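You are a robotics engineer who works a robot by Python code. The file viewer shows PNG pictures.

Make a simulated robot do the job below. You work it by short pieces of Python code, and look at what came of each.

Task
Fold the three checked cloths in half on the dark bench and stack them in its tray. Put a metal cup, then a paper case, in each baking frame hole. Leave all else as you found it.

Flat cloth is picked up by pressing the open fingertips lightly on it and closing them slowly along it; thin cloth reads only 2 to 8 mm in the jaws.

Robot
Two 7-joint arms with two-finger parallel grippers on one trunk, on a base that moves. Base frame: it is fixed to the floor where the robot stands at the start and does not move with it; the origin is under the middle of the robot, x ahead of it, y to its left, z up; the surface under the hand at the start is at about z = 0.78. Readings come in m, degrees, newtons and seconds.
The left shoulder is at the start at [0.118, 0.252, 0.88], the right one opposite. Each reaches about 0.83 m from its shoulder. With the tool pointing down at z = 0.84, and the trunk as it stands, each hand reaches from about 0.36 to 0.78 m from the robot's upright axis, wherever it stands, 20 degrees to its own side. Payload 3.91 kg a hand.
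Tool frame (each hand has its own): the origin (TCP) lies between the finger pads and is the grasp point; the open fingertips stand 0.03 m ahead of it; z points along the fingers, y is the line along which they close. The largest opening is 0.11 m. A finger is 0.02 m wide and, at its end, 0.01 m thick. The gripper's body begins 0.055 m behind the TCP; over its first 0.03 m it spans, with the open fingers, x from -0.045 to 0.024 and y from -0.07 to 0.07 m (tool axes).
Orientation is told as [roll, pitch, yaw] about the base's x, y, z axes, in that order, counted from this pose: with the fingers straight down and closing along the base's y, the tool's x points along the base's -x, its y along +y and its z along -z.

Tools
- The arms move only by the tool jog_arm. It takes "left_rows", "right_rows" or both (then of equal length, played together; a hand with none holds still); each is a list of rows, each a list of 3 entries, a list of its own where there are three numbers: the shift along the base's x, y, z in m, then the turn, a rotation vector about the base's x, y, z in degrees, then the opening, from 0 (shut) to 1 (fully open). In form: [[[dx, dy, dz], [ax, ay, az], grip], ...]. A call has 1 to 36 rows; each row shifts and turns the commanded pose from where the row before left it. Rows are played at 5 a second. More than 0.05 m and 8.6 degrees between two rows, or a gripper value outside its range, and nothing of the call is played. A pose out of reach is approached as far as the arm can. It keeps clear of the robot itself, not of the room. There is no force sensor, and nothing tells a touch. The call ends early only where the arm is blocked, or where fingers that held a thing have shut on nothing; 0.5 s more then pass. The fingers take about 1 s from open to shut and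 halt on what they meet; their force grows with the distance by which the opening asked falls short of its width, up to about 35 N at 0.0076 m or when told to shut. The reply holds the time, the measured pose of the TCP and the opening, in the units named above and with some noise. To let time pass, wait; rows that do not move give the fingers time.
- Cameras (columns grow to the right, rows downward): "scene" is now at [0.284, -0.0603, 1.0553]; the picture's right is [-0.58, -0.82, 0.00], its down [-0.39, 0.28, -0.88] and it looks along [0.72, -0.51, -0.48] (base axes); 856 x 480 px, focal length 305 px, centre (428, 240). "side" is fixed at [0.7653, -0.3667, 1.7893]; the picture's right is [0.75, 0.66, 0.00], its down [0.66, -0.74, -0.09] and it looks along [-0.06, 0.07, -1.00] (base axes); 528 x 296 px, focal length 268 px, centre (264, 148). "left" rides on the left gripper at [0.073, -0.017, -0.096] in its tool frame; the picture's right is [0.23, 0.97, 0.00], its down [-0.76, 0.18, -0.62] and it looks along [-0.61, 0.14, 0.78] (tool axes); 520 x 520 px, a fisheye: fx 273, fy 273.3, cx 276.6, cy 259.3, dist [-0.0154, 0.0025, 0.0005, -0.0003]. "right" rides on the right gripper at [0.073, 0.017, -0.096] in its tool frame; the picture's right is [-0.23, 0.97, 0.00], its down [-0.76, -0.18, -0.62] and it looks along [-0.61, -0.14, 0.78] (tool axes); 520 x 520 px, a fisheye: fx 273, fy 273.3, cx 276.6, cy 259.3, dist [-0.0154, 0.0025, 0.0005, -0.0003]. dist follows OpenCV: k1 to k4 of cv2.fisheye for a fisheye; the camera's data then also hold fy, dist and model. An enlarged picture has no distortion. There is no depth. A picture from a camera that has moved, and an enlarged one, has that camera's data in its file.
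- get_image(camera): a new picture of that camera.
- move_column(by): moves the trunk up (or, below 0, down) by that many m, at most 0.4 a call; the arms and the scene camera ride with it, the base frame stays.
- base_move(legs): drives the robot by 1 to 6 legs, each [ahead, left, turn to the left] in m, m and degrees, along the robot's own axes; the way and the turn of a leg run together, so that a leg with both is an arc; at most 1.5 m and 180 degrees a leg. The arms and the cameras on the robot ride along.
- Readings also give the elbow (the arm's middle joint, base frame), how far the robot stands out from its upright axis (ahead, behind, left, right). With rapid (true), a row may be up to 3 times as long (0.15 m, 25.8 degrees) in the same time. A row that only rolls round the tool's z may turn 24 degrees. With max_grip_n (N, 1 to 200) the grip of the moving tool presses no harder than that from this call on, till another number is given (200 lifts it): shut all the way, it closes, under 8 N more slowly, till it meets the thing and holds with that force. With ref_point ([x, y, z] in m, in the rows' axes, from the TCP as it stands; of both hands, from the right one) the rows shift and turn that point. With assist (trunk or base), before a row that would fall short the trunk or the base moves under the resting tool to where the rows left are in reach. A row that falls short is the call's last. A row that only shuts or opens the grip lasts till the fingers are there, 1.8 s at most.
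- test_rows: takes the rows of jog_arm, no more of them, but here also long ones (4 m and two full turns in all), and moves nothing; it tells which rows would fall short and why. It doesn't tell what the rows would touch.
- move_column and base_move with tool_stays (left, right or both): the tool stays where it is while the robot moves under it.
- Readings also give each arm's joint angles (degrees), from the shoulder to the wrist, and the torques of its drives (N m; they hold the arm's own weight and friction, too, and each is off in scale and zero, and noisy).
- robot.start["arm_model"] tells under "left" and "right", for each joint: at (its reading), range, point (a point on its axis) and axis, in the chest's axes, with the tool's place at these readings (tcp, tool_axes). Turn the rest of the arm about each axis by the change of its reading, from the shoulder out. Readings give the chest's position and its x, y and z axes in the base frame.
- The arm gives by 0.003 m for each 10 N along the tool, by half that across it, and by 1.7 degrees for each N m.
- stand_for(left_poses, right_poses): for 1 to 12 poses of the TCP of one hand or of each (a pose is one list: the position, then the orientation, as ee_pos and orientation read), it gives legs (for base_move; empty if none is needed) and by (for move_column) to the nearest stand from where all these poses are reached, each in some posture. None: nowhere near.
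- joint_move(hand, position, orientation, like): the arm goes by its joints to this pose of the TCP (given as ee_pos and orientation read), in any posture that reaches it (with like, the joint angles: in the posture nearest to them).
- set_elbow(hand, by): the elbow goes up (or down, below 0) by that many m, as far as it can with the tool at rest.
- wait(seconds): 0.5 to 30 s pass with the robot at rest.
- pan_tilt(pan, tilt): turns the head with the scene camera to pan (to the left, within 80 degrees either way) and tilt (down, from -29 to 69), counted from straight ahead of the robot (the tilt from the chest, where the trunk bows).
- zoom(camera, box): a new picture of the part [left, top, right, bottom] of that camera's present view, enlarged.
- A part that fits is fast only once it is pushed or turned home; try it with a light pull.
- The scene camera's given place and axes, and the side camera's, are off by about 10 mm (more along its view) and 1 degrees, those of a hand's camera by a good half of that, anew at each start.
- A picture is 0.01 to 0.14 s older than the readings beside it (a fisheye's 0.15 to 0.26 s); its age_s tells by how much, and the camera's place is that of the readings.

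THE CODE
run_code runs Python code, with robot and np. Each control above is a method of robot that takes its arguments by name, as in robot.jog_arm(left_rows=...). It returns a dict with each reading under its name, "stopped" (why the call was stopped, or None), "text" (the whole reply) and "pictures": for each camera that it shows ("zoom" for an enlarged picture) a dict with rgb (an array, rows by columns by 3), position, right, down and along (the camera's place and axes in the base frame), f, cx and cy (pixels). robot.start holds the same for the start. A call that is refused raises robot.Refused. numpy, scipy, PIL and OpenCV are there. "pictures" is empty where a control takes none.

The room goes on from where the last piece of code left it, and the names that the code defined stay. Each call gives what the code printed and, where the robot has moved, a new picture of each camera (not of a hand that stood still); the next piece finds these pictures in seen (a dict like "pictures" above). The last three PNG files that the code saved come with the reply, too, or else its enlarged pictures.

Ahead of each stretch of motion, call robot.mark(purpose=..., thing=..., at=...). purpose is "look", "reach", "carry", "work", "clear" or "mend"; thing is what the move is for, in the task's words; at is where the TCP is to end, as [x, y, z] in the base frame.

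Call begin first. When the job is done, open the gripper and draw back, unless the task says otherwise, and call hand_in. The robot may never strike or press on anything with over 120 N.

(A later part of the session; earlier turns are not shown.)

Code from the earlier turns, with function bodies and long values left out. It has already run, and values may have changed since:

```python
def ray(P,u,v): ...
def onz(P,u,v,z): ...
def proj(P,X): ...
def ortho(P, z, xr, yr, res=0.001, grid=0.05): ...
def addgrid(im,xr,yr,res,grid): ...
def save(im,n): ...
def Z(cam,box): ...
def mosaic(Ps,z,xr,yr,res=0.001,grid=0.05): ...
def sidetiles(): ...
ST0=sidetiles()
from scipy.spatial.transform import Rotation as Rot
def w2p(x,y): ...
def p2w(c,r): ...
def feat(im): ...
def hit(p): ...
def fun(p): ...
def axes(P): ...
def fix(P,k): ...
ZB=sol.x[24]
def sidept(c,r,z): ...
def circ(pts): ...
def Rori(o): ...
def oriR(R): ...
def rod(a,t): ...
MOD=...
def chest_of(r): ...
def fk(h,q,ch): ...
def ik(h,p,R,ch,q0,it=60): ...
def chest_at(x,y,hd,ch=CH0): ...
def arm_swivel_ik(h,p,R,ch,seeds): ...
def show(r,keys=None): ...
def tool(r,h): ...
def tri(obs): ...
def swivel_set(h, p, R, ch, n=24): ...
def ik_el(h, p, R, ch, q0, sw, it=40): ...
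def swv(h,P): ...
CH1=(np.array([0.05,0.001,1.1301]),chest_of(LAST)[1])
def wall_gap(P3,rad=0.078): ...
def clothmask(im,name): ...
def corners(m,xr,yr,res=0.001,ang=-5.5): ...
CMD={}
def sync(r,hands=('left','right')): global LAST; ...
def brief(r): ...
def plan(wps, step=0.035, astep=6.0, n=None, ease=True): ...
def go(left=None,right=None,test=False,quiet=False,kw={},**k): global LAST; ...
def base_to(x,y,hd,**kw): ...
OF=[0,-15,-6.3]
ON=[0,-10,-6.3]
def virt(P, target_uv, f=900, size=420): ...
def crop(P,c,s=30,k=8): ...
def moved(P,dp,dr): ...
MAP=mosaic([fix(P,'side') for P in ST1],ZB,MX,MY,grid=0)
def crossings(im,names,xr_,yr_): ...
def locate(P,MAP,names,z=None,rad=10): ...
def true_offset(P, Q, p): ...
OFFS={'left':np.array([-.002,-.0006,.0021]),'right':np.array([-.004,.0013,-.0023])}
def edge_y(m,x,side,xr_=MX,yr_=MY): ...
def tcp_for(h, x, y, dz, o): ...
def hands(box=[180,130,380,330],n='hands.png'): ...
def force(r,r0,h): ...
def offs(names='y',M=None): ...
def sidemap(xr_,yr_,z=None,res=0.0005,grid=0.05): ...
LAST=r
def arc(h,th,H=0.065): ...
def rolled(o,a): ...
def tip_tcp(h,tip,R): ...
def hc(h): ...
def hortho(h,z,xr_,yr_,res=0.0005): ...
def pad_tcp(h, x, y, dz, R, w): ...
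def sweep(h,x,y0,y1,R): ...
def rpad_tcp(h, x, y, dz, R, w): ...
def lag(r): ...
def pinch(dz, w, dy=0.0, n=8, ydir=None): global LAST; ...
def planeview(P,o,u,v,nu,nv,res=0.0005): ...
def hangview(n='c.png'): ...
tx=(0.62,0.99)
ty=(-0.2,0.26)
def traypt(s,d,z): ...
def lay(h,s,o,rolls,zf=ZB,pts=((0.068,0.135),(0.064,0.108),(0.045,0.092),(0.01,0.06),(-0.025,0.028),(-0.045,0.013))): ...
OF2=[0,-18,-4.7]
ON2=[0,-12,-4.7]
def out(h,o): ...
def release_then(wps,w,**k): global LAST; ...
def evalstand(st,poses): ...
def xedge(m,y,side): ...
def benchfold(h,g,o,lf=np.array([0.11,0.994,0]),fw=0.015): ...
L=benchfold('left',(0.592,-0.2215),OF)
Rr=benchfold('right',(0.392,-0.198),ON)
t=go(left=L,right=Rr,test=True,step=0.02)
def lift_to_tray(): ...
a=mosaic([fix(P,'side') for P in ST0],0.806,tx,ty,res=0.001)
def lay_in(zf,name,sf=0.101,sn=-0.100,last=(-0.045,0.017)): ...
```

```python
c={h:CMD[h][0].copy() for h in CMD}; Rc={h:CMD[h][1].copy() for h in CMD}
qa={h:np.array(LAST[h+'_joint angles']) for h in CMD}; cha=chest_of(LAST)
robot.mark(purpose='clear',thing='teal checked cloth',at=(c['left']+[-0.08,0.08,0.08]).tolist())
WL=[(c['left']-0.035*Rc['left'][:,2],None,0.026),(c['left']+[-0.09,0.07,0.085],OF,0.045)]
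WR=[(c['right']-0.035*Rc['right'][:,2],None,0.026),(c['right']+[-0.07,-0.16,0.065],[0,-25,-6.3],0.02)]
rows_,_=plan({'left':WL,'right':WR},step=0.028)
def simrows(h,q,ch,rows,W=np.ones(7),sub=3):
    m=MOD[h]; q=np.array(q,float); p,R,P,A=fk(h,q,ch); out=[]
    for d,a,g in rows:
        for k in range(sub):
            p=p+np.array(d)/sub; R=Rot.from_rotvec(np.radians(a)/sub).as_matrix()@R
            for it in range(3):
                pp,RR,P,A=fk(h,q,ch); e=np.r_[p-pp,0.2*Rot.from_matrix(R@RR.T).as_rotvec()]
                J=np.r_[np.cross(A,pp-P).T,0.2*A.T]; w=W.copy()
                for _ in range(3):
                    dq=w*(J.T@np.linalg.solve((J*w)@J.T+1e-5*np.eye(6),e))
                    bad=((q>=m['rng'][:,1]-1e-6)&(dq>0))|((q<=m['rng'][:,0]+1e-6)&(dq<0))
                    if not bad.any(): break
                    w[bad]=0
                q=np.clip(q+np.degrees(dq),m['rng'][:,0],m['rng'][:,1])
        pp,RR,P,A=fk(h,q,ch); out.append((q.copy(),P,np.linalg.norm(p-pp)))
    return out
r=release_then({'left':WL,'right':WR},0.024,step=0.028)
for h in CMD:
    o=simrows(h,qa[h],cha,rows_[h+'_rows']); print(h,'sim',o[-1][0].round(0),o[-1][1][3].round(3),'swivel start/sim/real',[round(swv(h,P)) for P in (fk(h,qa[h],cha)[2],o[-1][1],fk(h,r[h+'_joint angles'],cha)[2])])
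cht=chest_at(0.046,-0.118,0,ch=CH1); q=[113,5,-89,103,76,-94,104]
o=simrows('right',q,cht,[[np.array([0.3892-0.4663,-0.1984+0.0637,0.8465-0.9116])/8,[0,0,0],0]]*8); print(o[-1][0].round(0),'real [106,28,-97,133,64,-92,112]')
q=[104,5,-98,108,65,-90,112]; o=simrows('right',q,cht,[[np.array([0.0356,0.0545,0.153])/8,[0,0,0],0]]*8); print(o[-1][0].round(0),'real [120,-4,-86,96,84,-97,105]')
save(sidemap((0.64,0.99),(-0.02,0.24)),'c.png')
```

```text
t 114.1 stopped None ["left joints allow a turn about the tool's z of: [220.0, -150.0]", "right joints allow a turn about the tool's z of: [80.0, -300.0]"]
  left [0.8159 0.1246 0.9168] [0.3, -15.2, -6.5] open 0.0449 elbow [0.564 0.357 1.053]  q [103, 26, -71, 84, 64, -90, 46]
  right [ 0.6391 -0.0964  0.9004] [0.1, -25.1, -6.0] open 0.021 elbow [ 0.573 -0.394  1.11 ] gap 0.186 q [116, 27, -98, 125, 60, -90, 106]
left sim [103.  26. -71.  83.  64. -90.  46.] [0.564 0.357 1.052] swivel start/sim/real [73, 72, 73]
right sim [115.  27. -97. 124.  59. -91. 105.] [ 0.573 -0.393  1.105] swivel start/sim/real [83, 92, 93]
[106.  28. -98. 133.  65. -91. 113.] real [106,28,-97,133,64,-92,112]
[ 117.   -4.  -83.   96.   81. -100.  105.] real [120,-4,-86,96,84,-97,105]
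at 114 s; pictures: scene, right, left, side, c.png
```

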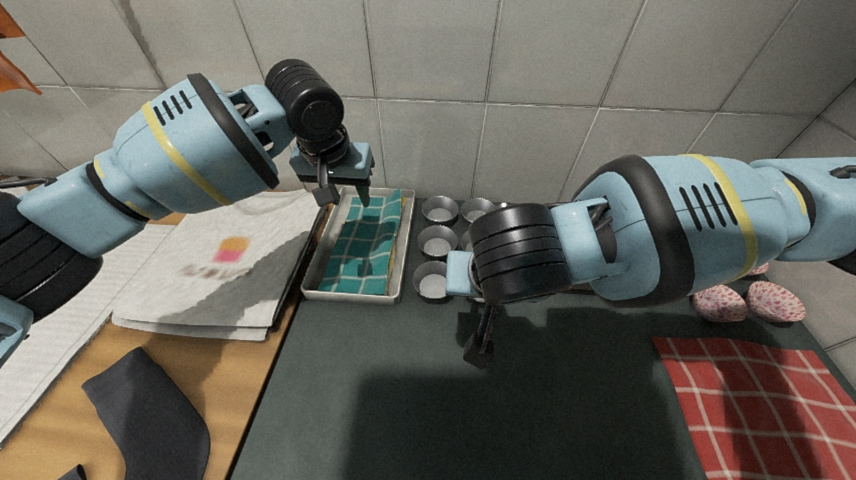

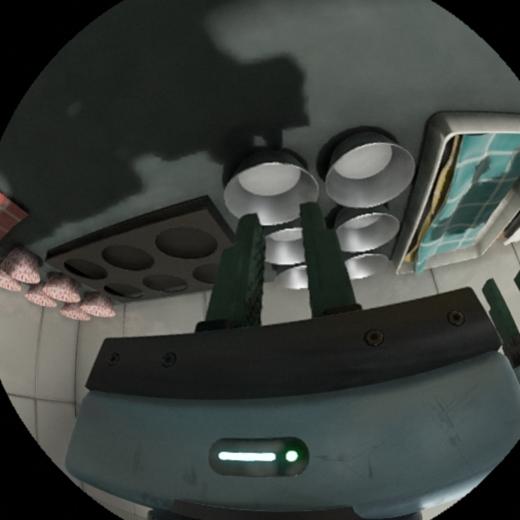

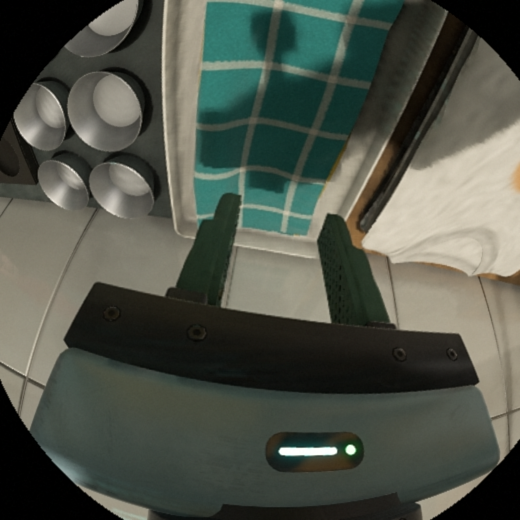

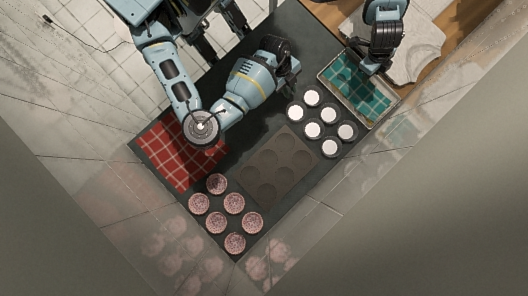

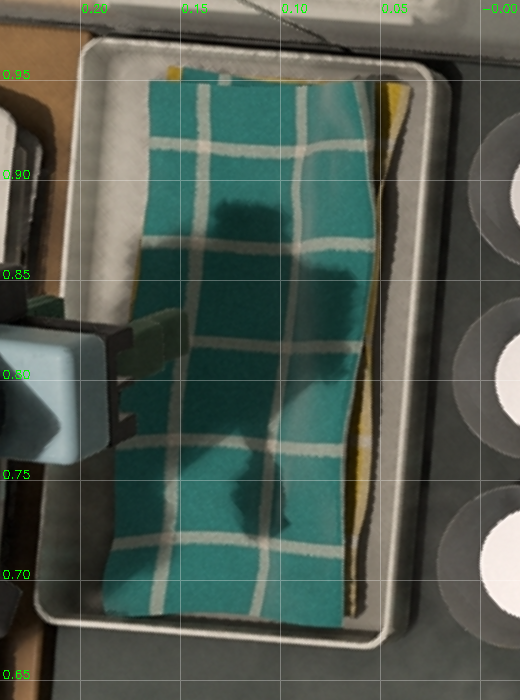

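```python
def simplan(h,q,st,wps,verbose=False,**k):
    ch=chest_at(*st,ch=CH1) if not isinstance(st[0],np.ndarray) else st
    p,R,P,A=fk(h,q,ch); keep=dict(CMD); CMD[h]=(p,R)
    try: rows,_=plan({h:wps},**k)
    finally: CMD.update(keep)
    o=simrows(h,q,ch,rows[h+'_rows'],sub=2); Q=np.array([x[0] for x in o])
    gap=min(min(wall_gap(x[1][3]),wall_gap(0.35*x[1][3]+0.65*x[1][5],0.065),wall_gap(x[1][5],0.062)) for x in o)
    info='gap %.3f err %.3f J2 %d..%d J4 %d..%d J6 %d J7 %d..%d J5 %d..%d elbow z %.2f sw %d'%(gap,max(x[2] for x in o),Q[:,1].min(),Q[:,1].max(),Q[:,3].min(),Q[:,3].max(),Q[:,5].min(),Q[:,6].min(),Q[:,6].max(),Q[:,4].min(),Q[:,4].max(),min(x[1][3][2] for x in o),swv(h,o[-1][1]))
    return o[-1][0],info
qn=np.array(LAST['right_joint angles']); pn,Rn,Pn,_=fk('right',qn,chest_of(LAST))
for st in [(0.05,-0.02,0),(0.08,-0.02,0),(0.05,-0.06,0)]:
  for sw in (93,60,45):
    q1,e,P=ik_el('right',pn,Rn,chest_of(LAST),qn,sw)
    for ro,pi in ((-30,-10),(-40,-10),(-25,-25)):
        R=rolled([0,pi,-6.3],ro); a=tip_tcp('right',[0.478,-0.385,ZB+0.004],R); b=tip_tcp('right',[0.52,-0.0,ZB+0.004],rolled([0,-10,-6.3],-10))
        q2,i1=simplan('right',q1,st,[(a+[0,0.02,0.04],R,0),(a,R,0)])
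        q3,i2=simplan('right',q2,st,[(b,rolled([0,-10,-6.3],-10),0)])
        print(st,sw,round(swv('right',P)),(ro,pi),i1,'|',i2)
```

```text
(0.05, -0.02, 0) 93 93 (-30, -10) gap 0.035 err 0.000 J2 29..54 J4 120..129 J6 -99 J7 80..104 J5 58..65 elbow z 1.10 sw 103 | gap 0.041 err 0.000 J2 3..53 J4 89..120 J6 -96 J7 81..95 J5 59..70 elbow z 1.05 sw 89
(0.05, -0.02, 0) 93 93 (-40, -10) gap 0.067 err 0.000 J2 29..47 J4 116..128 J6 -106 J7 85..104 J5 59..66 elbow z 1.09 sw 106 | gap 0.072 err 0.000 J2 3..46 J4 89..116 J6 -103 J7 85..95 J5 59..70 elbow z 1.05 sw 88
(0.05, -0.02, 0) 93 93 (-25, -25) gap 0.012 err 0.000 J2 29..60 J4 126..135 J6 -96 J7 90..104 J5 40..59 elbow z 1.09 sw 103 | gap 0.018 err 0.000 J2 3..59 J4 89..129 J6 -95 J7 91..99 J5 42..69 elbow z 1.05 sw 87
(0.05, -0.02, 0) 60 60 (-30, -10) gap 0.026 err 0.000 J2 25..56 J4 120..129 J6 -115 J7 70..85 J5 42..54 elbow z 0.96 sw 85 | gap 0.032 err 0.000 J2 2..55 J4 89..120 J6 -114 J7 70..85 J5 48..52 elbow z 0.97 sw 62
(0.05, -0.02, 0) 60 60 (-40, -10) gap 0.055 err 0.000 J2 25..50 J4 116..128 J6 -114 J7 79..86 J5 42..58 elbow z 0.96 sw 96 | gap 0.060 err 0.000 J2 3..49 J4 89..116 J6 -110 J7 80..91 J5 53..61 elbow z 1.01 sw 76
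(0.05, -0.02, 0) 60 60 (-25, -25) gap 0.004 err 0.000 J2 25..62 J4 126..135 J6 -115 J7 74..85 J5 31..44 elbow z 0.96 sw 83 | gap 0.011 err 0.000 J2 1..60 J4 89..129 J6 -115 J7 75..85 J5 31..46 elbow z 0.95 sw 58
(0.05, -0.02, 0) 45 57 (-30, -10) gap 0.026 err 0.000 J2 25..56 J4 120..129 J6 -115 J7 69..84 J5 41..53 elbow z 0.96 sw 85 | gap 0.032 err 0.000 J2 2..55 J4 89..120 J6 -114 J7 70..85 J5 48..52 elbow z 0.97 sw 62
(0.05, -0.02, 0) 45 57 (-40, -10) gap 0.055 err 0.000 J2 25..50 J4 116..128 J6 -114 J7 79..85 J5 42..58 elbow z 0.96 sw 96 | gap 0.060 err 0.000 J2 3..49 J4 89..116 J6 -110 J7 80..91 J5 53..61 elbow z 1.01 sw 76
(0.05, -0.02, 0) 45 57 (-25, -25) gap 0.004 err 0.000 J2 25..62 J4 126..135 J6 -114 J7 74..84 J5 31..44 elbow z 0.95 sw 82 | gap 0.011 err 0.000 J2 1..60 J4 89..129 J6 -115 J7 74..85 J5 31..46 elbow z 0.95 sw 58
(0.08, -0.02, 0) 93 93 (-30, -10) gap 0.027 err 0.000 J2 29..57 J4 126..133 J6 -101 J7 83..104 J5 57..65 elbow z 1.10 sw 103 | gap 0.033 err 0.000 J2 3..55 J4 95..126 J6 -98 J7 84..101 J5 57..69 elbow z 1.05 sw 88
(0.08, -0.02, 0) 93 93 (-40, -10) gap 0.059 err 0.000 J2 29..49 J4 122..132 J6 -108 J7 89..104 J5 58..66 elbow z 1.09 sw 105 | gap 0.065 err 0.000 J2 4..48 J4 95..122 J6 -104 J7 90..101 J5 59..70 elbow z 1.05 sw 87
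(0.08, -0.02, 0) 93 93 (-25, -25) gap 0.006 err 0.000 J2 29..63 J4 126..140 J6 -98 J7 93..105 J5 38..59 elbow z 1.09 sw 103 | gap 0.013 err 0.000 J2 4..61 J4 95..135 J6 -98 J7 94..104 J5 39..68 elbow z 1.04 sw 86
(0.08, -0.02, 0) 60 60 (-30, -10) gap 0.018 err 0.000 J2 25..59 J4 126..133 J6 -115 J7 74..86 J5 42..55 elbow z 0.96 sw 87 | gap 0.024 err 0.000 J2 3..58 J4 95..126 J6 -114 J7 75..91 J5 49..54 elbow z 0.97 sw 64
(0.08, -0.02, 0) 60 60 (-40, -10) gap 0.049 err 0.000 J2 25..52 J4 122..132 J6 -115 J7 84..89 J5 42..60 elbow z 0.96 sw 98 | gap 0.055 err 0.000 J2 4..50 J4 95..122 J6 -111 J7 85..97 J5 54..64 elbow z 1.01 sw 78
(0.08, -0.02, 0) 60 60 (-25, -25) gap -0.003 err 0.000 J2 25..65 J4 126..140 J6 -115 J7 79..86 J5 30..45 elbow z 0.96 sw 85 | gap 0.003 err 0.000 J2 3..63 J4 95..135 J6 -115 J7 79..92 J5 31..50 elbow z 0.96 sw 61
(0.08, -0.02, 0) 45 57 (-30, -10) gap 0.018 err 0.000 J2 25..59 J4 126..133 J6 -115 J7 74..86 J5 42..55 elbow z 0.96 sw 87 | gap 0.024 err 0.000 J2 3..58 J4 95..126 J6 -114 J7 75..91 J5 49..54 elbow z 0.97 sw 64
(0.08, -0.02, 0) 45 57 (-40, -10) gap 0.049 err 0.000 J2 25..52 J4 122..132 J6 -114 J7 84..89 J5 42..60 elbow z 0.96 sw 98 | gap 0.055 err 0.000 J2 4..50 J4 95..122 J6 -111 J7 85..97 J5 54..63 elbow z 1.01 sw 78
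(0.08, -0.02, 0) 45 57 (-25, -25) gap -0.003 err 0.000 J2 25..65 J4 126..140 J6 -115 J7 78..86 J5 30..45 elbow z 0.95 sw 85 | gap 0.004 err 0.000 J2 3..63 J4 95..135 J6 -115 J7 79..92 J5 31..50 elbow z 0.96 sw 61
(0.05, -0.06, 0) 93 93 (-30, -10) gap 0.023 err 0.000 J2 29..48 J4 119..128 J6 -101 J7 85..104 J5 60..67 elbow z 1.09 sw 102 | gap 0.030 err 0.000 J2 -3..46 J4 81..119 J6 -98 J7 86..96 J5 61..70 elbow z 1.05 sw 88
(0.05, -0.06, 0) 93 93 (-40, -10) gap 0.058 err 0.000 J2 28..40 J4 115..126 J6 -108 J7 89..104 J5 60..68 elbow z 1.09 sw 105 | gap 0.064 err 0.000 J2 -3..39 J4 81..115 J6 -104 J7 90..96 J5 63..71 elbow z 1.05 sw 88
(0.05, -0.06, 0) 93 93 (-25, -25) gap 0.001 err 0.000 J2 29..53 J4 126..134 J6 -99 J7 96..104 J5 43..59 elbow z 1.09 sw 103 | gap 0.009 err 0.000 J2 -3..51 J4 81..129 J6 -97 J7 93..102 J5 45..69 elbow z 1.05 sw 86
(0.05, -0.06, 0) 60 60 (-30, -10) gap 0.012 err 0.000 J2 25..50 J4 119..128 J6 -114 J7 77..85 J5 42..57 elbow z 0.96 sw 86 | gap 0.019 err 0.000 J2 -3..49 J4 81..119 J6 -112 J7 78..89 J5 52..56 elbow z 0.99 sw 67
(0.05, -0.06, 0) 60 60 (-40, -10) gap 0.047 err 0.000 J2 24..43 J4 115..126 J6 -115 J7 85..89 J5 42..63 elbow z 0.96 sw 97 | gap 0.053 err 0.000 J2 -3..42 J4 81..115 J6 -111 J7 86..94 J5 58..65 elbow z 1.02 sw 79
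(0.05, -0.06, 0) 60 60 (-25, -25) gap -0.010 err 0.000 J2 25..55 J4 126..134 J6 -115 J7 80..85 J5 32..45 elbow z 0.96 sw 81 | gap -0.003 err 0.000 J2 -4..53 J4 81..129 J6 -114 J7 80..88 J5 33..48 elbow z 0.96 sw 60
(0.05, -0.06, 0) 45 57 (-30, -10) gap 0.012 err 0.000 J2 25..50 J4 119..128 J6 -114 J7 77..85 J5 42..57 elbow z 0.96 sw 86 | gap 0.019 err 0.000 J2 -3..49 J4 81..119 J6 -112 J7 78..89 J5 52..56 elbow z 0.99 sw 67
(0.05, -0.06, 0) 45 57 (-40, -10) gap 0.047 err 0.000 J2 24..43 J4 115..126 J6 -114 J7 85..89 J5 42..63 elbow z 0.96 sw 97 | gap 0.053 err 0.000 J2 -3..42 J4 81..115 J6 -111 J7 86..94 J5 58..65 elbow z 1.02 sw 79
(0.05, -0.06, 0) 45 57 (-25, -25) gap -0.010 err 0.000 J2 25..55 J4 126..134 J6 -115 J7 80..85 J5 32..44 elbow z 0.96 sw 81 | gap -0.003 err 0.000 J2 -4..53 J4 81..129 J6 -114 J7 80..88 J5 33..48 elbow z 0.96 sw 60
at 114 s; pictures: none, as the robot has not moved
```

```python
def slide_tcp(x,y,dz,R):
    sn=abs(R[2,1]); low=0.0068*sn-0.004*np.sqrt(1-sn**2)+0.004+0.0093*abs(R[2,0])
    return np.array([x,y,ZB+dz+low])-0.03*R[:,2]-0.008*R[:,1]*[1,1,0]-OFFS['right']
RS=rolled([0,-6,-6.3],-40); a=slide_tcp(0.474,-0.396,0.0,RS)
robot.mark(purpose='reach',thing='red checked cloth, to slide it away from the wall',at=a.tolist())
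base_to(0.06,-0.02,0)
W=[(a+[0.005,0.05,0.05],RS,0),(a+[0,0,0.012],RS,0)]
q2,info=simplan('right',LAST['right_joint angles'],chest_of(LAST),W); print(info)
t=go(right=W,test=True)
if 'short' not in t and float(info.split()[1])>0.045:
    go(right=W); print(LAST['stands out'])
    P=hc('right'); Q,n,e=locate(P,MAP,'r'); p,R=tool(LAST,'right'); print(n,e,true_offset(P,Q,p+0.03*R[:,2]).round(4))
```

```text
base [0.065, -0.0213, 0.2] chest [0.1091, -0.0174, 1.1316]
t 115.8 stopped None []
  left [0.682  0.1227 0.9178] [0.3, -15.3, -6.7] open 0.0449 elbow [0.431 0.356 1.053]  q [104, 26, -71, 84, 64, -90, 46]
  right [ 0.504  -0.0973  0.9006] [0.1, -25.1, -6.2] open 0.021 elbow [ 0.437 -0.395  1.11 ] gap 0.175 q [116, 27, -98, 125, 60, -90, 106]
gap 0.052 err 0.000 J2 28..51 J4 118..125 J6 -109 J7 80..104 J5 60..71 elbow z 1.11 sw 106
test 12 rows: every row is in reach
t 118.7 stopped None ["right joints allow a turn about the tool's z of: [100.0, -260.0]"]
  left [0.6822 0.1229 0.9172] [0.3, -15.2, -6.7] open 0.0449 elbow [0.431 0.356 1.053]  q [103, 26, -71, 84, 64, -90, 46]
  right [ 0.4746 -0.3851  0.8266] [-39.9, -5.8, -6.5] open 0.0 elbow [ 0.359 -0.509  1.117] gap 0.055 q [121, 50, -122, 119, 64, -101, 82]
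[0.65, 0.3, 0.45, 0.57]
16 0.39606579284445276 [-0.0026  0.0027 -0.0019]
at 119 s; pictures: scene, right, left, side
```

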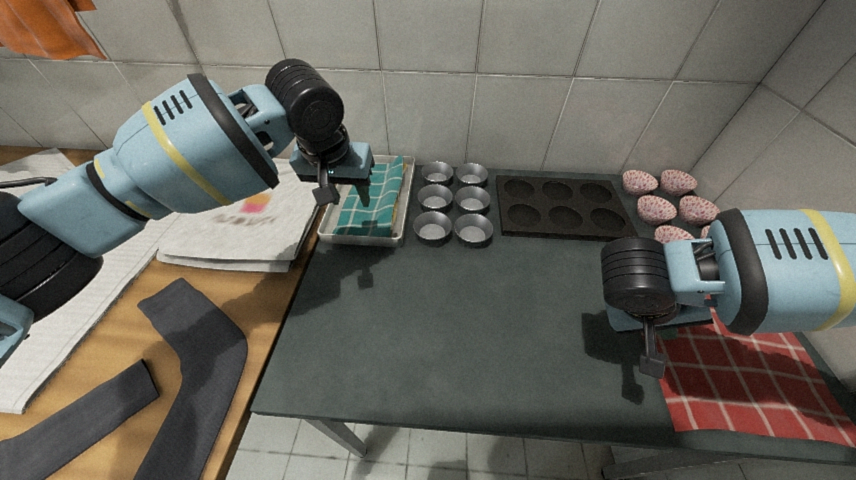

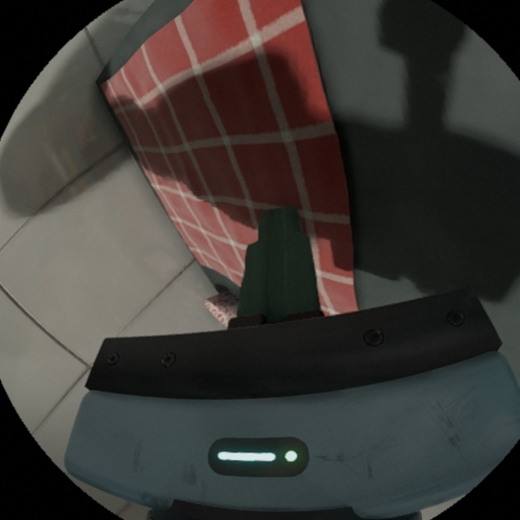

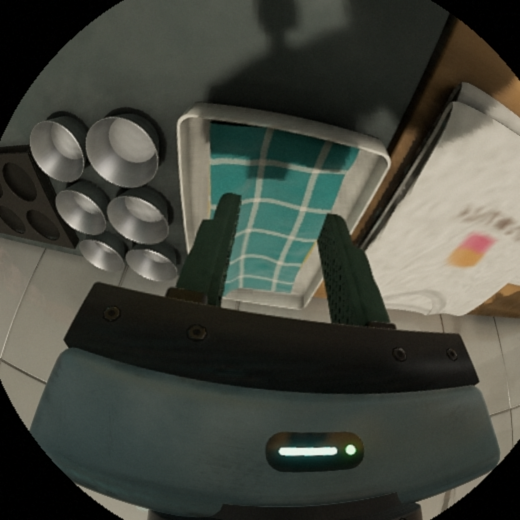

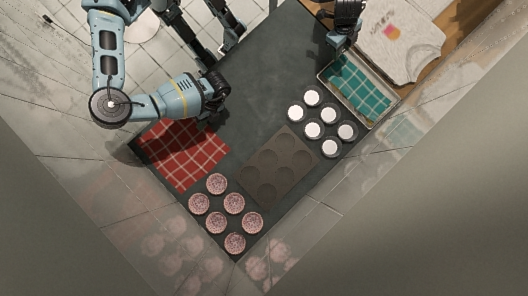

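```python
OFFS['right']=np.array([-0.0026,0.0022,-0.0022])
a=slide_tcp(0.474,-0.396,-0.0028,RS); r0=LAST
robot.mark(purpose='work',thing='red checked cloth: slide it away from the wall to fold it',at=slide_tcp(0.504,-0.02,0,RS).tolist())
r=go(right=[(a,RS,0)],n=3); lag(r)
lg=r['right_ee_pos'][2]-a[2]; dz=float(np.clip(lg-0.002,-0.002,0.003)); print('dz',dz)
r=go(right=[(a+[0,0.002,dz],RS,0),(a+[0.005,0.06,dz],RS,0)],step=0.015); lag(r)
save(sidemap((0.29,0.69),(-0.66,-0.2),res=0.0007),'a.png')
```

```text
t 119.5 stopped None ["right joints allow a turn about the tool's z of: [100.0, -260.0]"]
  left [0.6818 0.1229 0.9177] [0.3, -15.2, -6.7] open 0.0449 elbow [0.431 0.356 1.054]  q [103, 26, -71, 84, 64, -90, 46]
  right [ 0.4755 -0.3844  0.8129] [-40.0, -5.9, -6.5] open 0.0 elbow [ 0.363 -0.506  1.109] gap 0.059 q [119, 49, -122, 117, 62, -100, 82]
left lag mm [-0.2  0.2 -0.1] F [-0.2  0.2  1. ]
right lag mm [0.4 0.4 1.8] F [-0.7  0.   6.7]
dz -0.00017310466061837108
t 121.0 stopped None ["right joints allow a turn about the tool's z of: [90.0, -260.0]"]
  left [0.6818 0.1226 0.9174] [0.3, -15.2, -6.7] open 0.0449 elbow [0.431 0.356 1.054]  q [103, 26, -71, 84, 64, -90, 46]
  right [ 0.4803 -0.3266  0.8128] [-40.4, -5.8, -6.4] open 0.0 elbow [ 0.398 -0.463  1.101] gap 0.104 q [116, 40, -119, 115, 67, -104, 88]
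left lag mm [-0.2 -0.1 -0.4] F [0.2 0.2 0.2]
right lag mm [ 0.2 -1.8  1.9] F [-1.  -4.6  6.6]
at 121 s; pictures: scene, right, side, a.png
```

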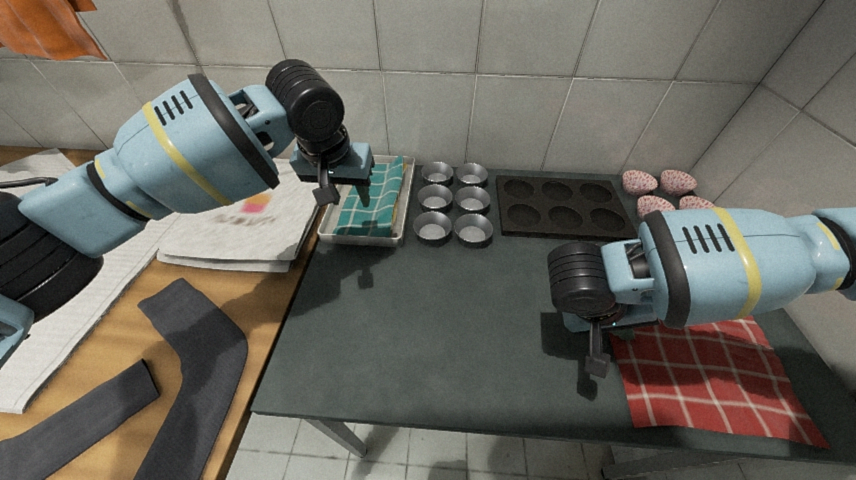

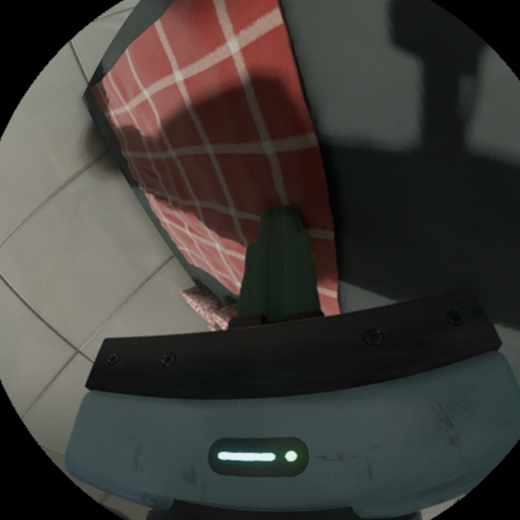

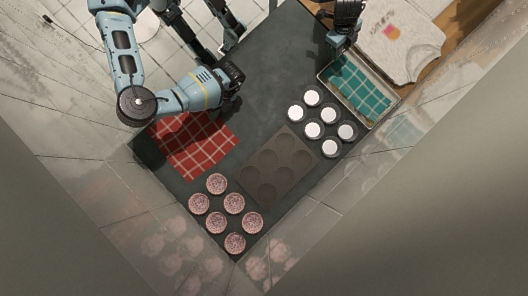

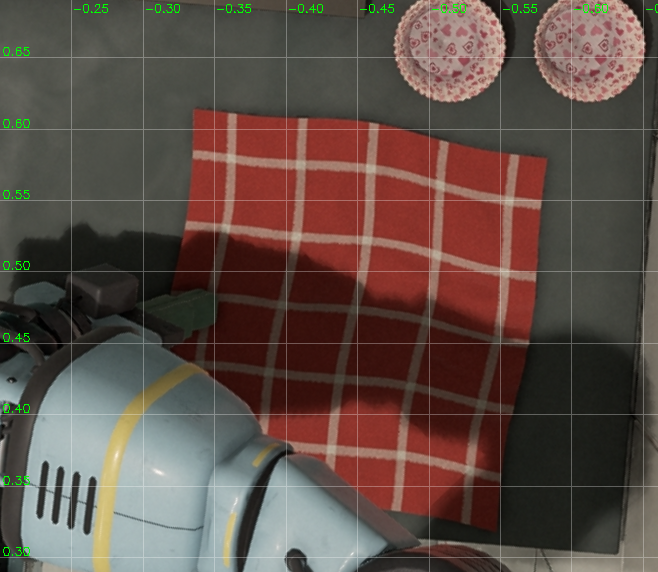

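```python
c0=CMD['right'][0].copy()
r=go(right=[(c0+[0.017,0.16,0.0003],RS,0)],step=0.032); lag(r)
save(sidemap((0.29,0.69),(-0.5,-0.05),res=0.0007),'a.png')
```

```text
t 122.8 stopped None ["right joints allow a turn about the tool's z of: [70.0, -270.0]"]
  left [0.6819 0.1227 0.9176] [0.3, -15.2, -6.7] open 0.0449 elbow [0.431 0.356 1.053]  q [104, 26, -71, 84, 64, -90, 46]
  right [ 0.4967 -0.1664  0.8129] [-40.5, -5.7, -6.4] open 0.0 elbow [ 0.458 -0.312  1.1  ] gap 0.260 q [117, 12, -118, 98, 83, -104, 97]
left lag mm [-0.1  0.  -0.2] F [ 0.2 -0.2 -0.1]
right lag mm [-0.4 -1.6  1.7] F [-1.2 -5.9  4.7]
at 123 s; pictures: scene, right, side, a.png
```

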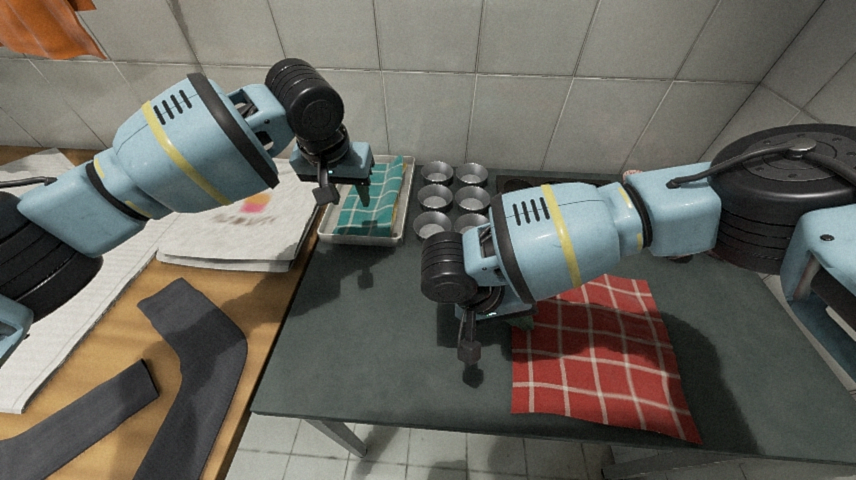

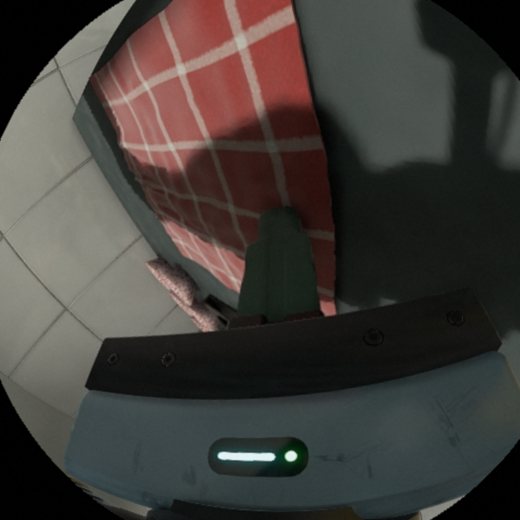

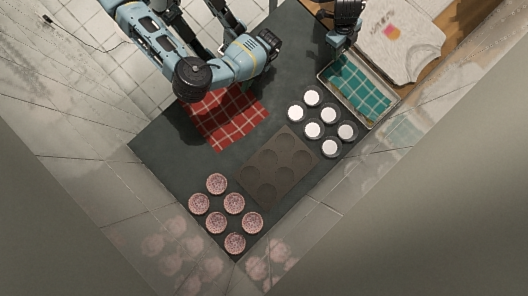

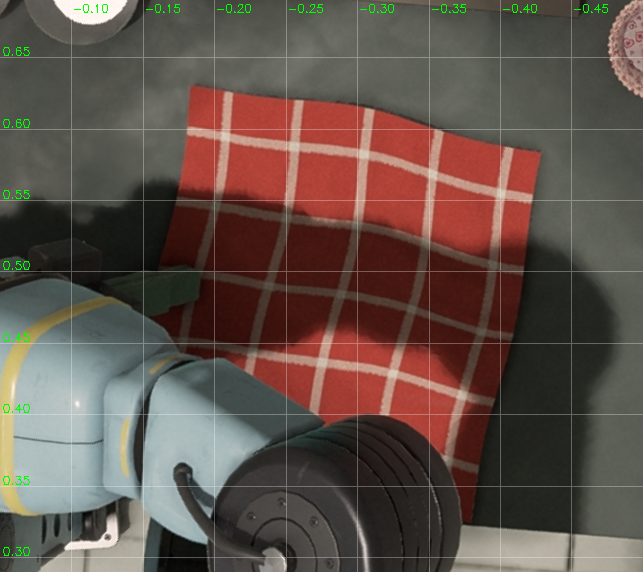

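```python
c0=CMD['right'][0].copy(); base=c0-slide_tcp(0.496,-0.176,0,RS); print(base)
RS2=rolled([0,-6,-6.3],-30); b=slide_tcp(0.505,-0.018,0,RS2)+base
t=go(right=[(b,RS2,0)],step=0.032,test=True)
if 'short' not in t:
    go(right=[(b,RS2,0)],step=0.032)
    robot.mark(purpose='reach',thing='red checked cloth, its middle line',at=[0.39,-0.11,0.85])
    go(right=[(b+[0,0,0.02],RS2,0),(b+[-0.05,-0.05,0.05],rolled(ON,-12),0.02),([0.39,-0.11,0.865],ON,0.048)],step=0.03)
    rx=(0.30,0.69); ry=(-0.3,0.07)
    save(sidemap(rx,ry),'a.png')
    P=hc('right'); P['position']=P['position']+OFFS['right']; save(ortho(P,ZB,rx,ry,res=0.0005),'b.png')
```

```text
[ 0.         0.        -0.0026731]
test 6 rows: every row is in reach
t 124.4 stopped None ["right joints allow a turn about the tool's z of: [80.0, -260.0]"]
  left [0.6819 0.1223 0.9176] [0.3, -15.2, -6.7] open 0.0449 elbow [0.431 0.356 1.053]  q [104, 26, -71, 84, 64, -90, 46]
  right [ 0.5055 -0.014   0.8151] [-30.6, -5.8, -6.4] open 0.0 elbow [ 0.452 -0.203  1.079] gap 0.368 q [112, -7, -109, 78, 84, -102, 95]
t 126.7 stopped None ["right joints allow a turn about the tool's z of: [70.0, -300.0]"]
  left [0.6822 0.1225 0.9172] [0.3, -15.2, -6.7] open 0.0449 elbow [0.431 0.356 1.054]  q [103, 26, -71, 84, 64, -90, 46]
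  right [ 0.3899 -0.1097  0.8646] [-0.1, -10.0, -6.4] open 0.0483 elbow [ 0.434 -0.399  1.107] gap 0.171 q [116, 28, -104, 137, 69, -86, 118]
at 127 s; pictures: scene, right, side, a.png, b.png
```

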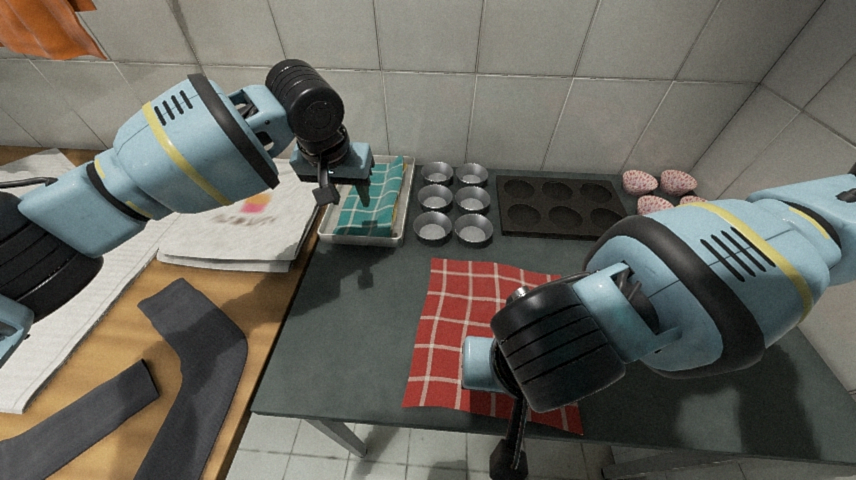

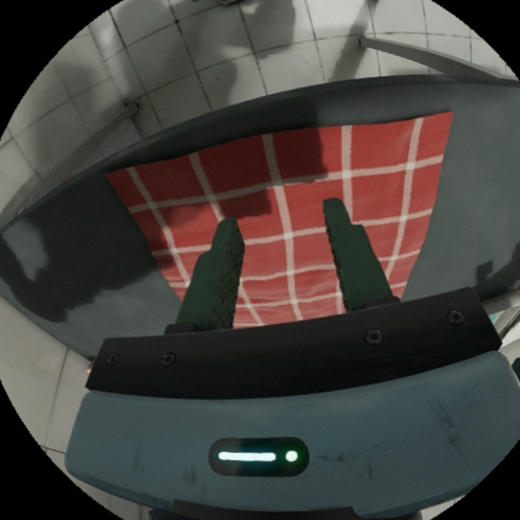

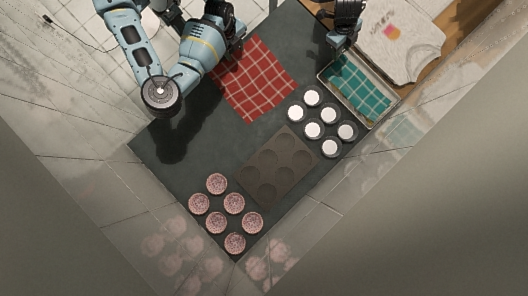

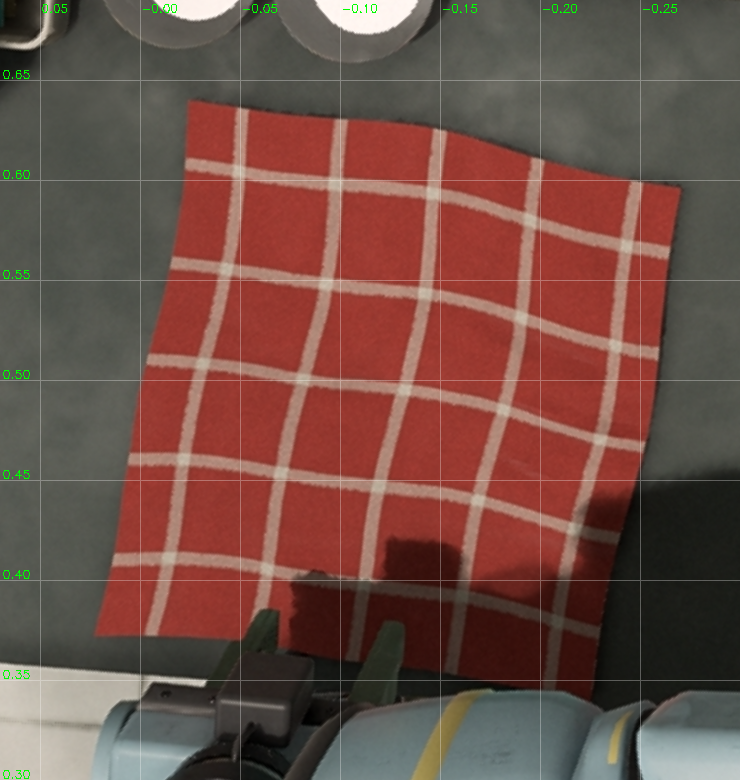

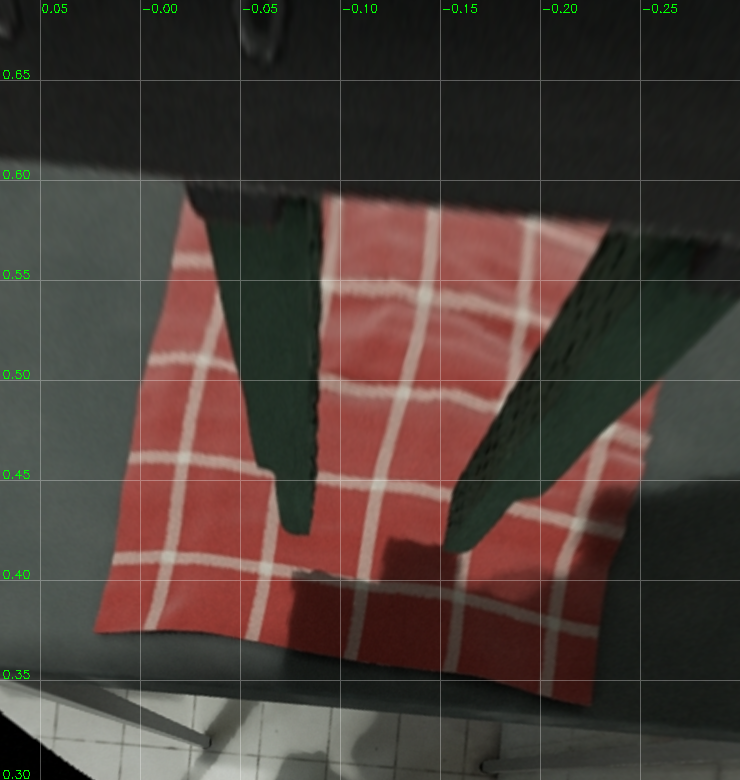

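```python
OFFS['right']=np.array([-0.0025,0.0018,-0.0026])
OFr=[0,-15,-9.8]; ONr=[0,-10,-9.8]
gF=(0.592,-0.1425); gN=(0.395,-0.1085)
pF=tcp_for('left',*gF,-0.004,OFr); pN=tcp_for('right',*gN,-0.004,ONr)
robot.mark(purpose='reach',thing='red checked cloth, its middle line',at=pF.tolist())
L=[(pF+[0.01,0.04,0.055],OFr,0.048),(pF+[0,0,0.018],OFr,0.048)]; Rr=[(pN+[0,0,0.04],ONr,0.048),(pN+[0,0,0.018],ONr,0.048)]
t=go(left=L,right=Rr,test=True,step=0.032)
if 'short' not in t:
    go(left=L,right=Rr,step=0.032); r0=LAST
    robot.mark(purpose='work',thing='red checked cloth: pinch its middle line',at=pF.tolist())
    r=go(left=[(pF,OFr,0.048)],right=[(pN,ONr,0.048)],n=4); lag(r)
    dz={h:float(np.clip(-(0.003-(r[h+'_ee_pos'][2]-CMD[h][0][2])),-0.003,0)) for h in CMD}; print(dz)
    r=pinch(dz,0.048); lag(r)
    hands([130,60,430,360]); save(sidemap(rx,ry),'a.png')
```

```text
test 12 rows: every row is in reach
t 129.5 stopped None ["left joints allow a turn about the tool's z of: [240.0, -120.0]", "right joints allow a turn about the tool's z of: [70.0, -320.0]"]
  left [ 0.5856 -0.1421  0.8255] [0.0, -15.0, -9.5] open 0.0479 elbow [0.432 0.156 1.008]  q [97, -8, -82, 69, 53, -86, 66]
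  right [ 0.3926 -0.1098  0.8304] [-0.2, -10.0, -9.8] open 0.0483 elbow [ 0.434 -0.396  1.082] gap 0.174 q [112, 27, -107, 134, 64, -85, 120]
t 130.6 stopped None ["left joints allow a turn about the tool's z of: [240.0, -120.0]", "right joints allow a turn about the tool's z of: [70.0, -320.0]"]
  left [ 0.5858 -0.142   0.8108] [0.1, -15.1, -9.5] open 0.0479 elbow [0.428 0.155 1.002]  q [95, -9, -83, 67, 52, -84, 65]
  right [ 0.3926 -0.1093  0.8145] [-0.2, -10.1, -9.9] open 0.0483 elbow [ 0.433 -0.394  1.074] gap 0.176 q [111, 27, -109, 133, 61, -83, 121]
left lag mm [-0.2 -0.4  2.1] F [1.  0.5 4.5]
right lag mm [0.2 0.1 2.2] F [ 0.7 -1.2  4.8]
{'left': -0.0009152953412960825, 'right': -0.0008336418200878245}
t 137.9 stopped None ["left joints allow a turn about the tool's z of: [240.0, -120.0]", "right joints allow a turn about the tool's z of: [70.0, -320.0]"]
  left [ 0.5861 -0.1418  0.8106] [0.2, -14.9, -9.8] open 0.0044 elbow [0.428 0.154 1.002]  q [95, -9, -83, 67, 52, -85, 65]
  right [ 0.392  -0.1092  0.8143] [0.0, -10.0, -9.9] open 0.0021 elbow [ 0.432 -0.395  1.073] gap 0.175 q [111, 27, -109, 133, 61, -83, 120]
left lag mm [ 0.1 -0.2  3.6] F [0.4 1.3 8.5]
right lag mm [-0.4  0.2  3.6] F [-0.1 -0.4  9.6]
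at 138 s; pictures: scene, right, left, side, hands.png, a.png
```

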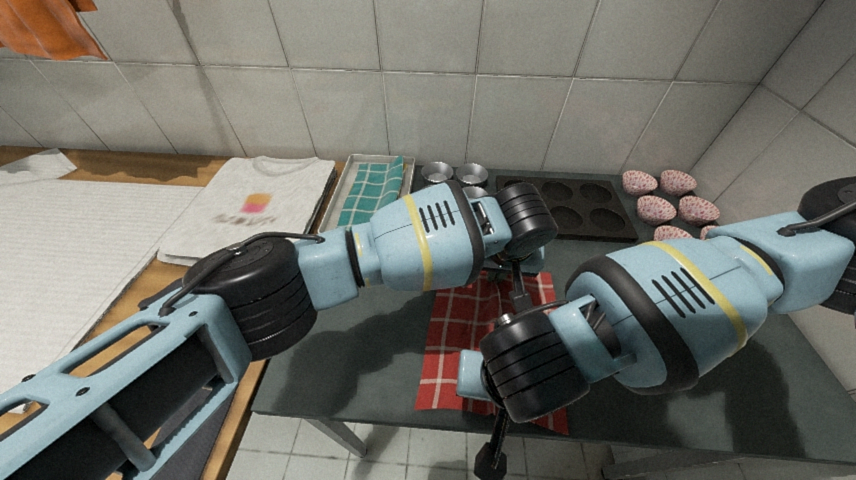

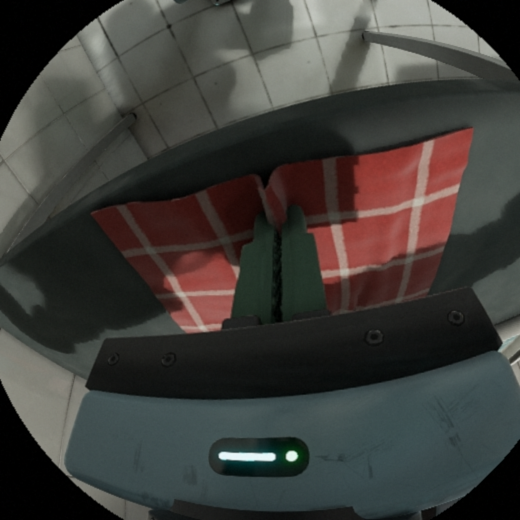

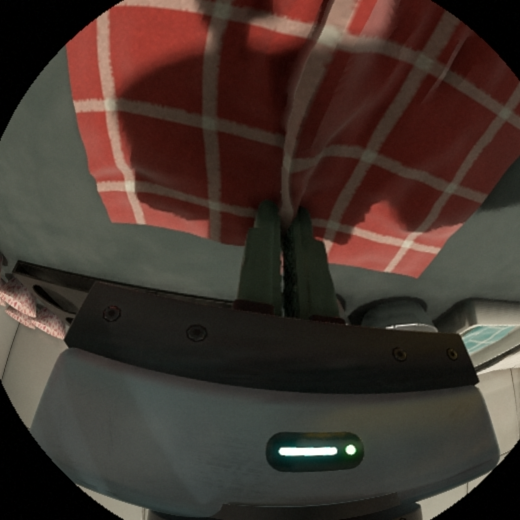

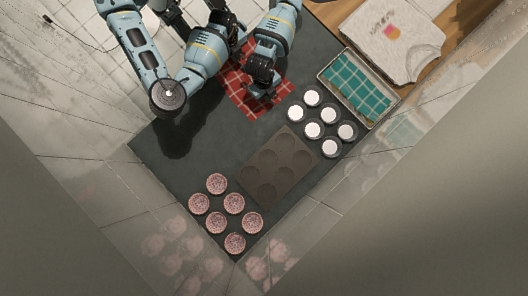

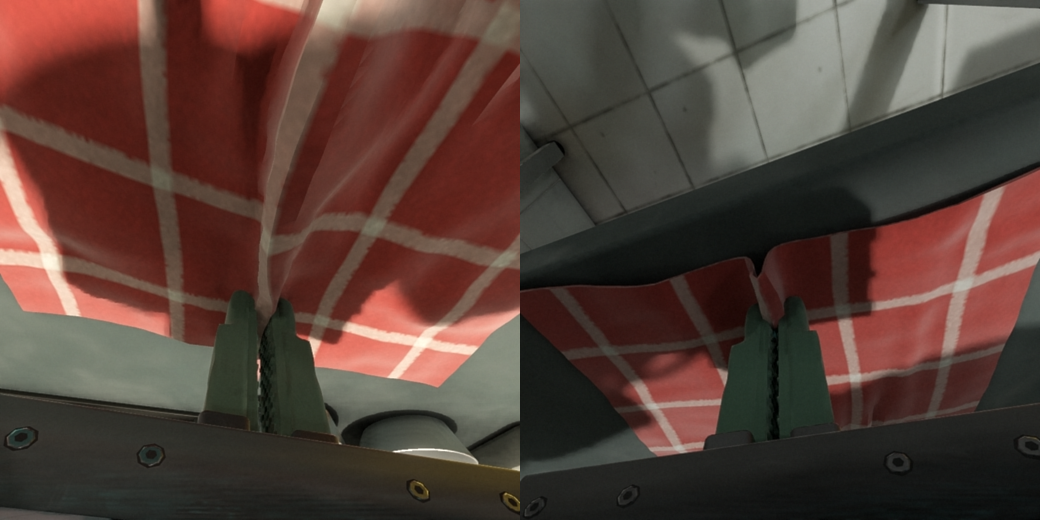

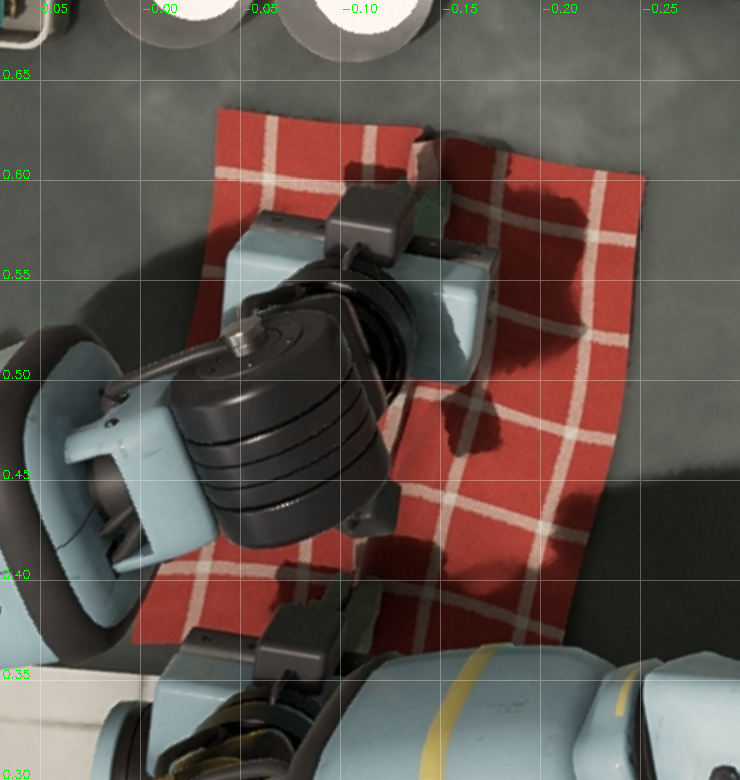

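```python
sync(LAST)
def benchfold2(h,g0,g1,o0,o1):
    A=benchfold(h,g0,o0,fw=0.006); B=benchfold(h,g1,o1,fw=0.006); out=[]
    for (pa,_,_),(pb,_,_),f in zip(A,B,(0,0.3,0.85,1,1,1,1,1)): out.append((pa*(1-f)+pb*f,list(np.array(o0)*(1-f)+np.array(o1)*f),0))
    return out
L=benchfold2('left',gF,(0.5929,-0.1365),OFr,OF); Rr=benchfold2('right',gN,(0.394,-0.1145),ONr,ON)
robot.mark(purpose='work',thing='red checked cloth: fold it in half on the bench',at=L[-1][0].tolist())
t=go(left=L,right=Rr,test=True,step=0.02)
if 'short' not in t:
    go(left=L,right=Rr,step=0.02)
    hands([130,60,430,360]); save(sidemap((0.32,0.69),(-0.22,0.13)),'a.png')
```

```text
test 19 rows: every row is in reach
t 142.2 stopped None ["left joints allow a turn about the tool's z of: [250.0, -130.0]", "right joints allow a turn about the tool's z of: [70.0, -290.0]"]
  left [ 0.6067 -0.0082  0.8207] [-0.5, -15.2, -6.5] open 0.0021 elbow [0.433 0.281 0.996]  q [95, 13, -79, 87, 54, -87, 65]
  right [0.4116 0.0124 0.8245] [0.0, -10.0, -6.1] open 0.0021 elbow [ 0.458 -0.275  1.076] gap 0.297 q [111, 6, -104, 114, 68, -84, 118]
at 142 s; pictures: scene, right, left, side, hands.png, a.png
```

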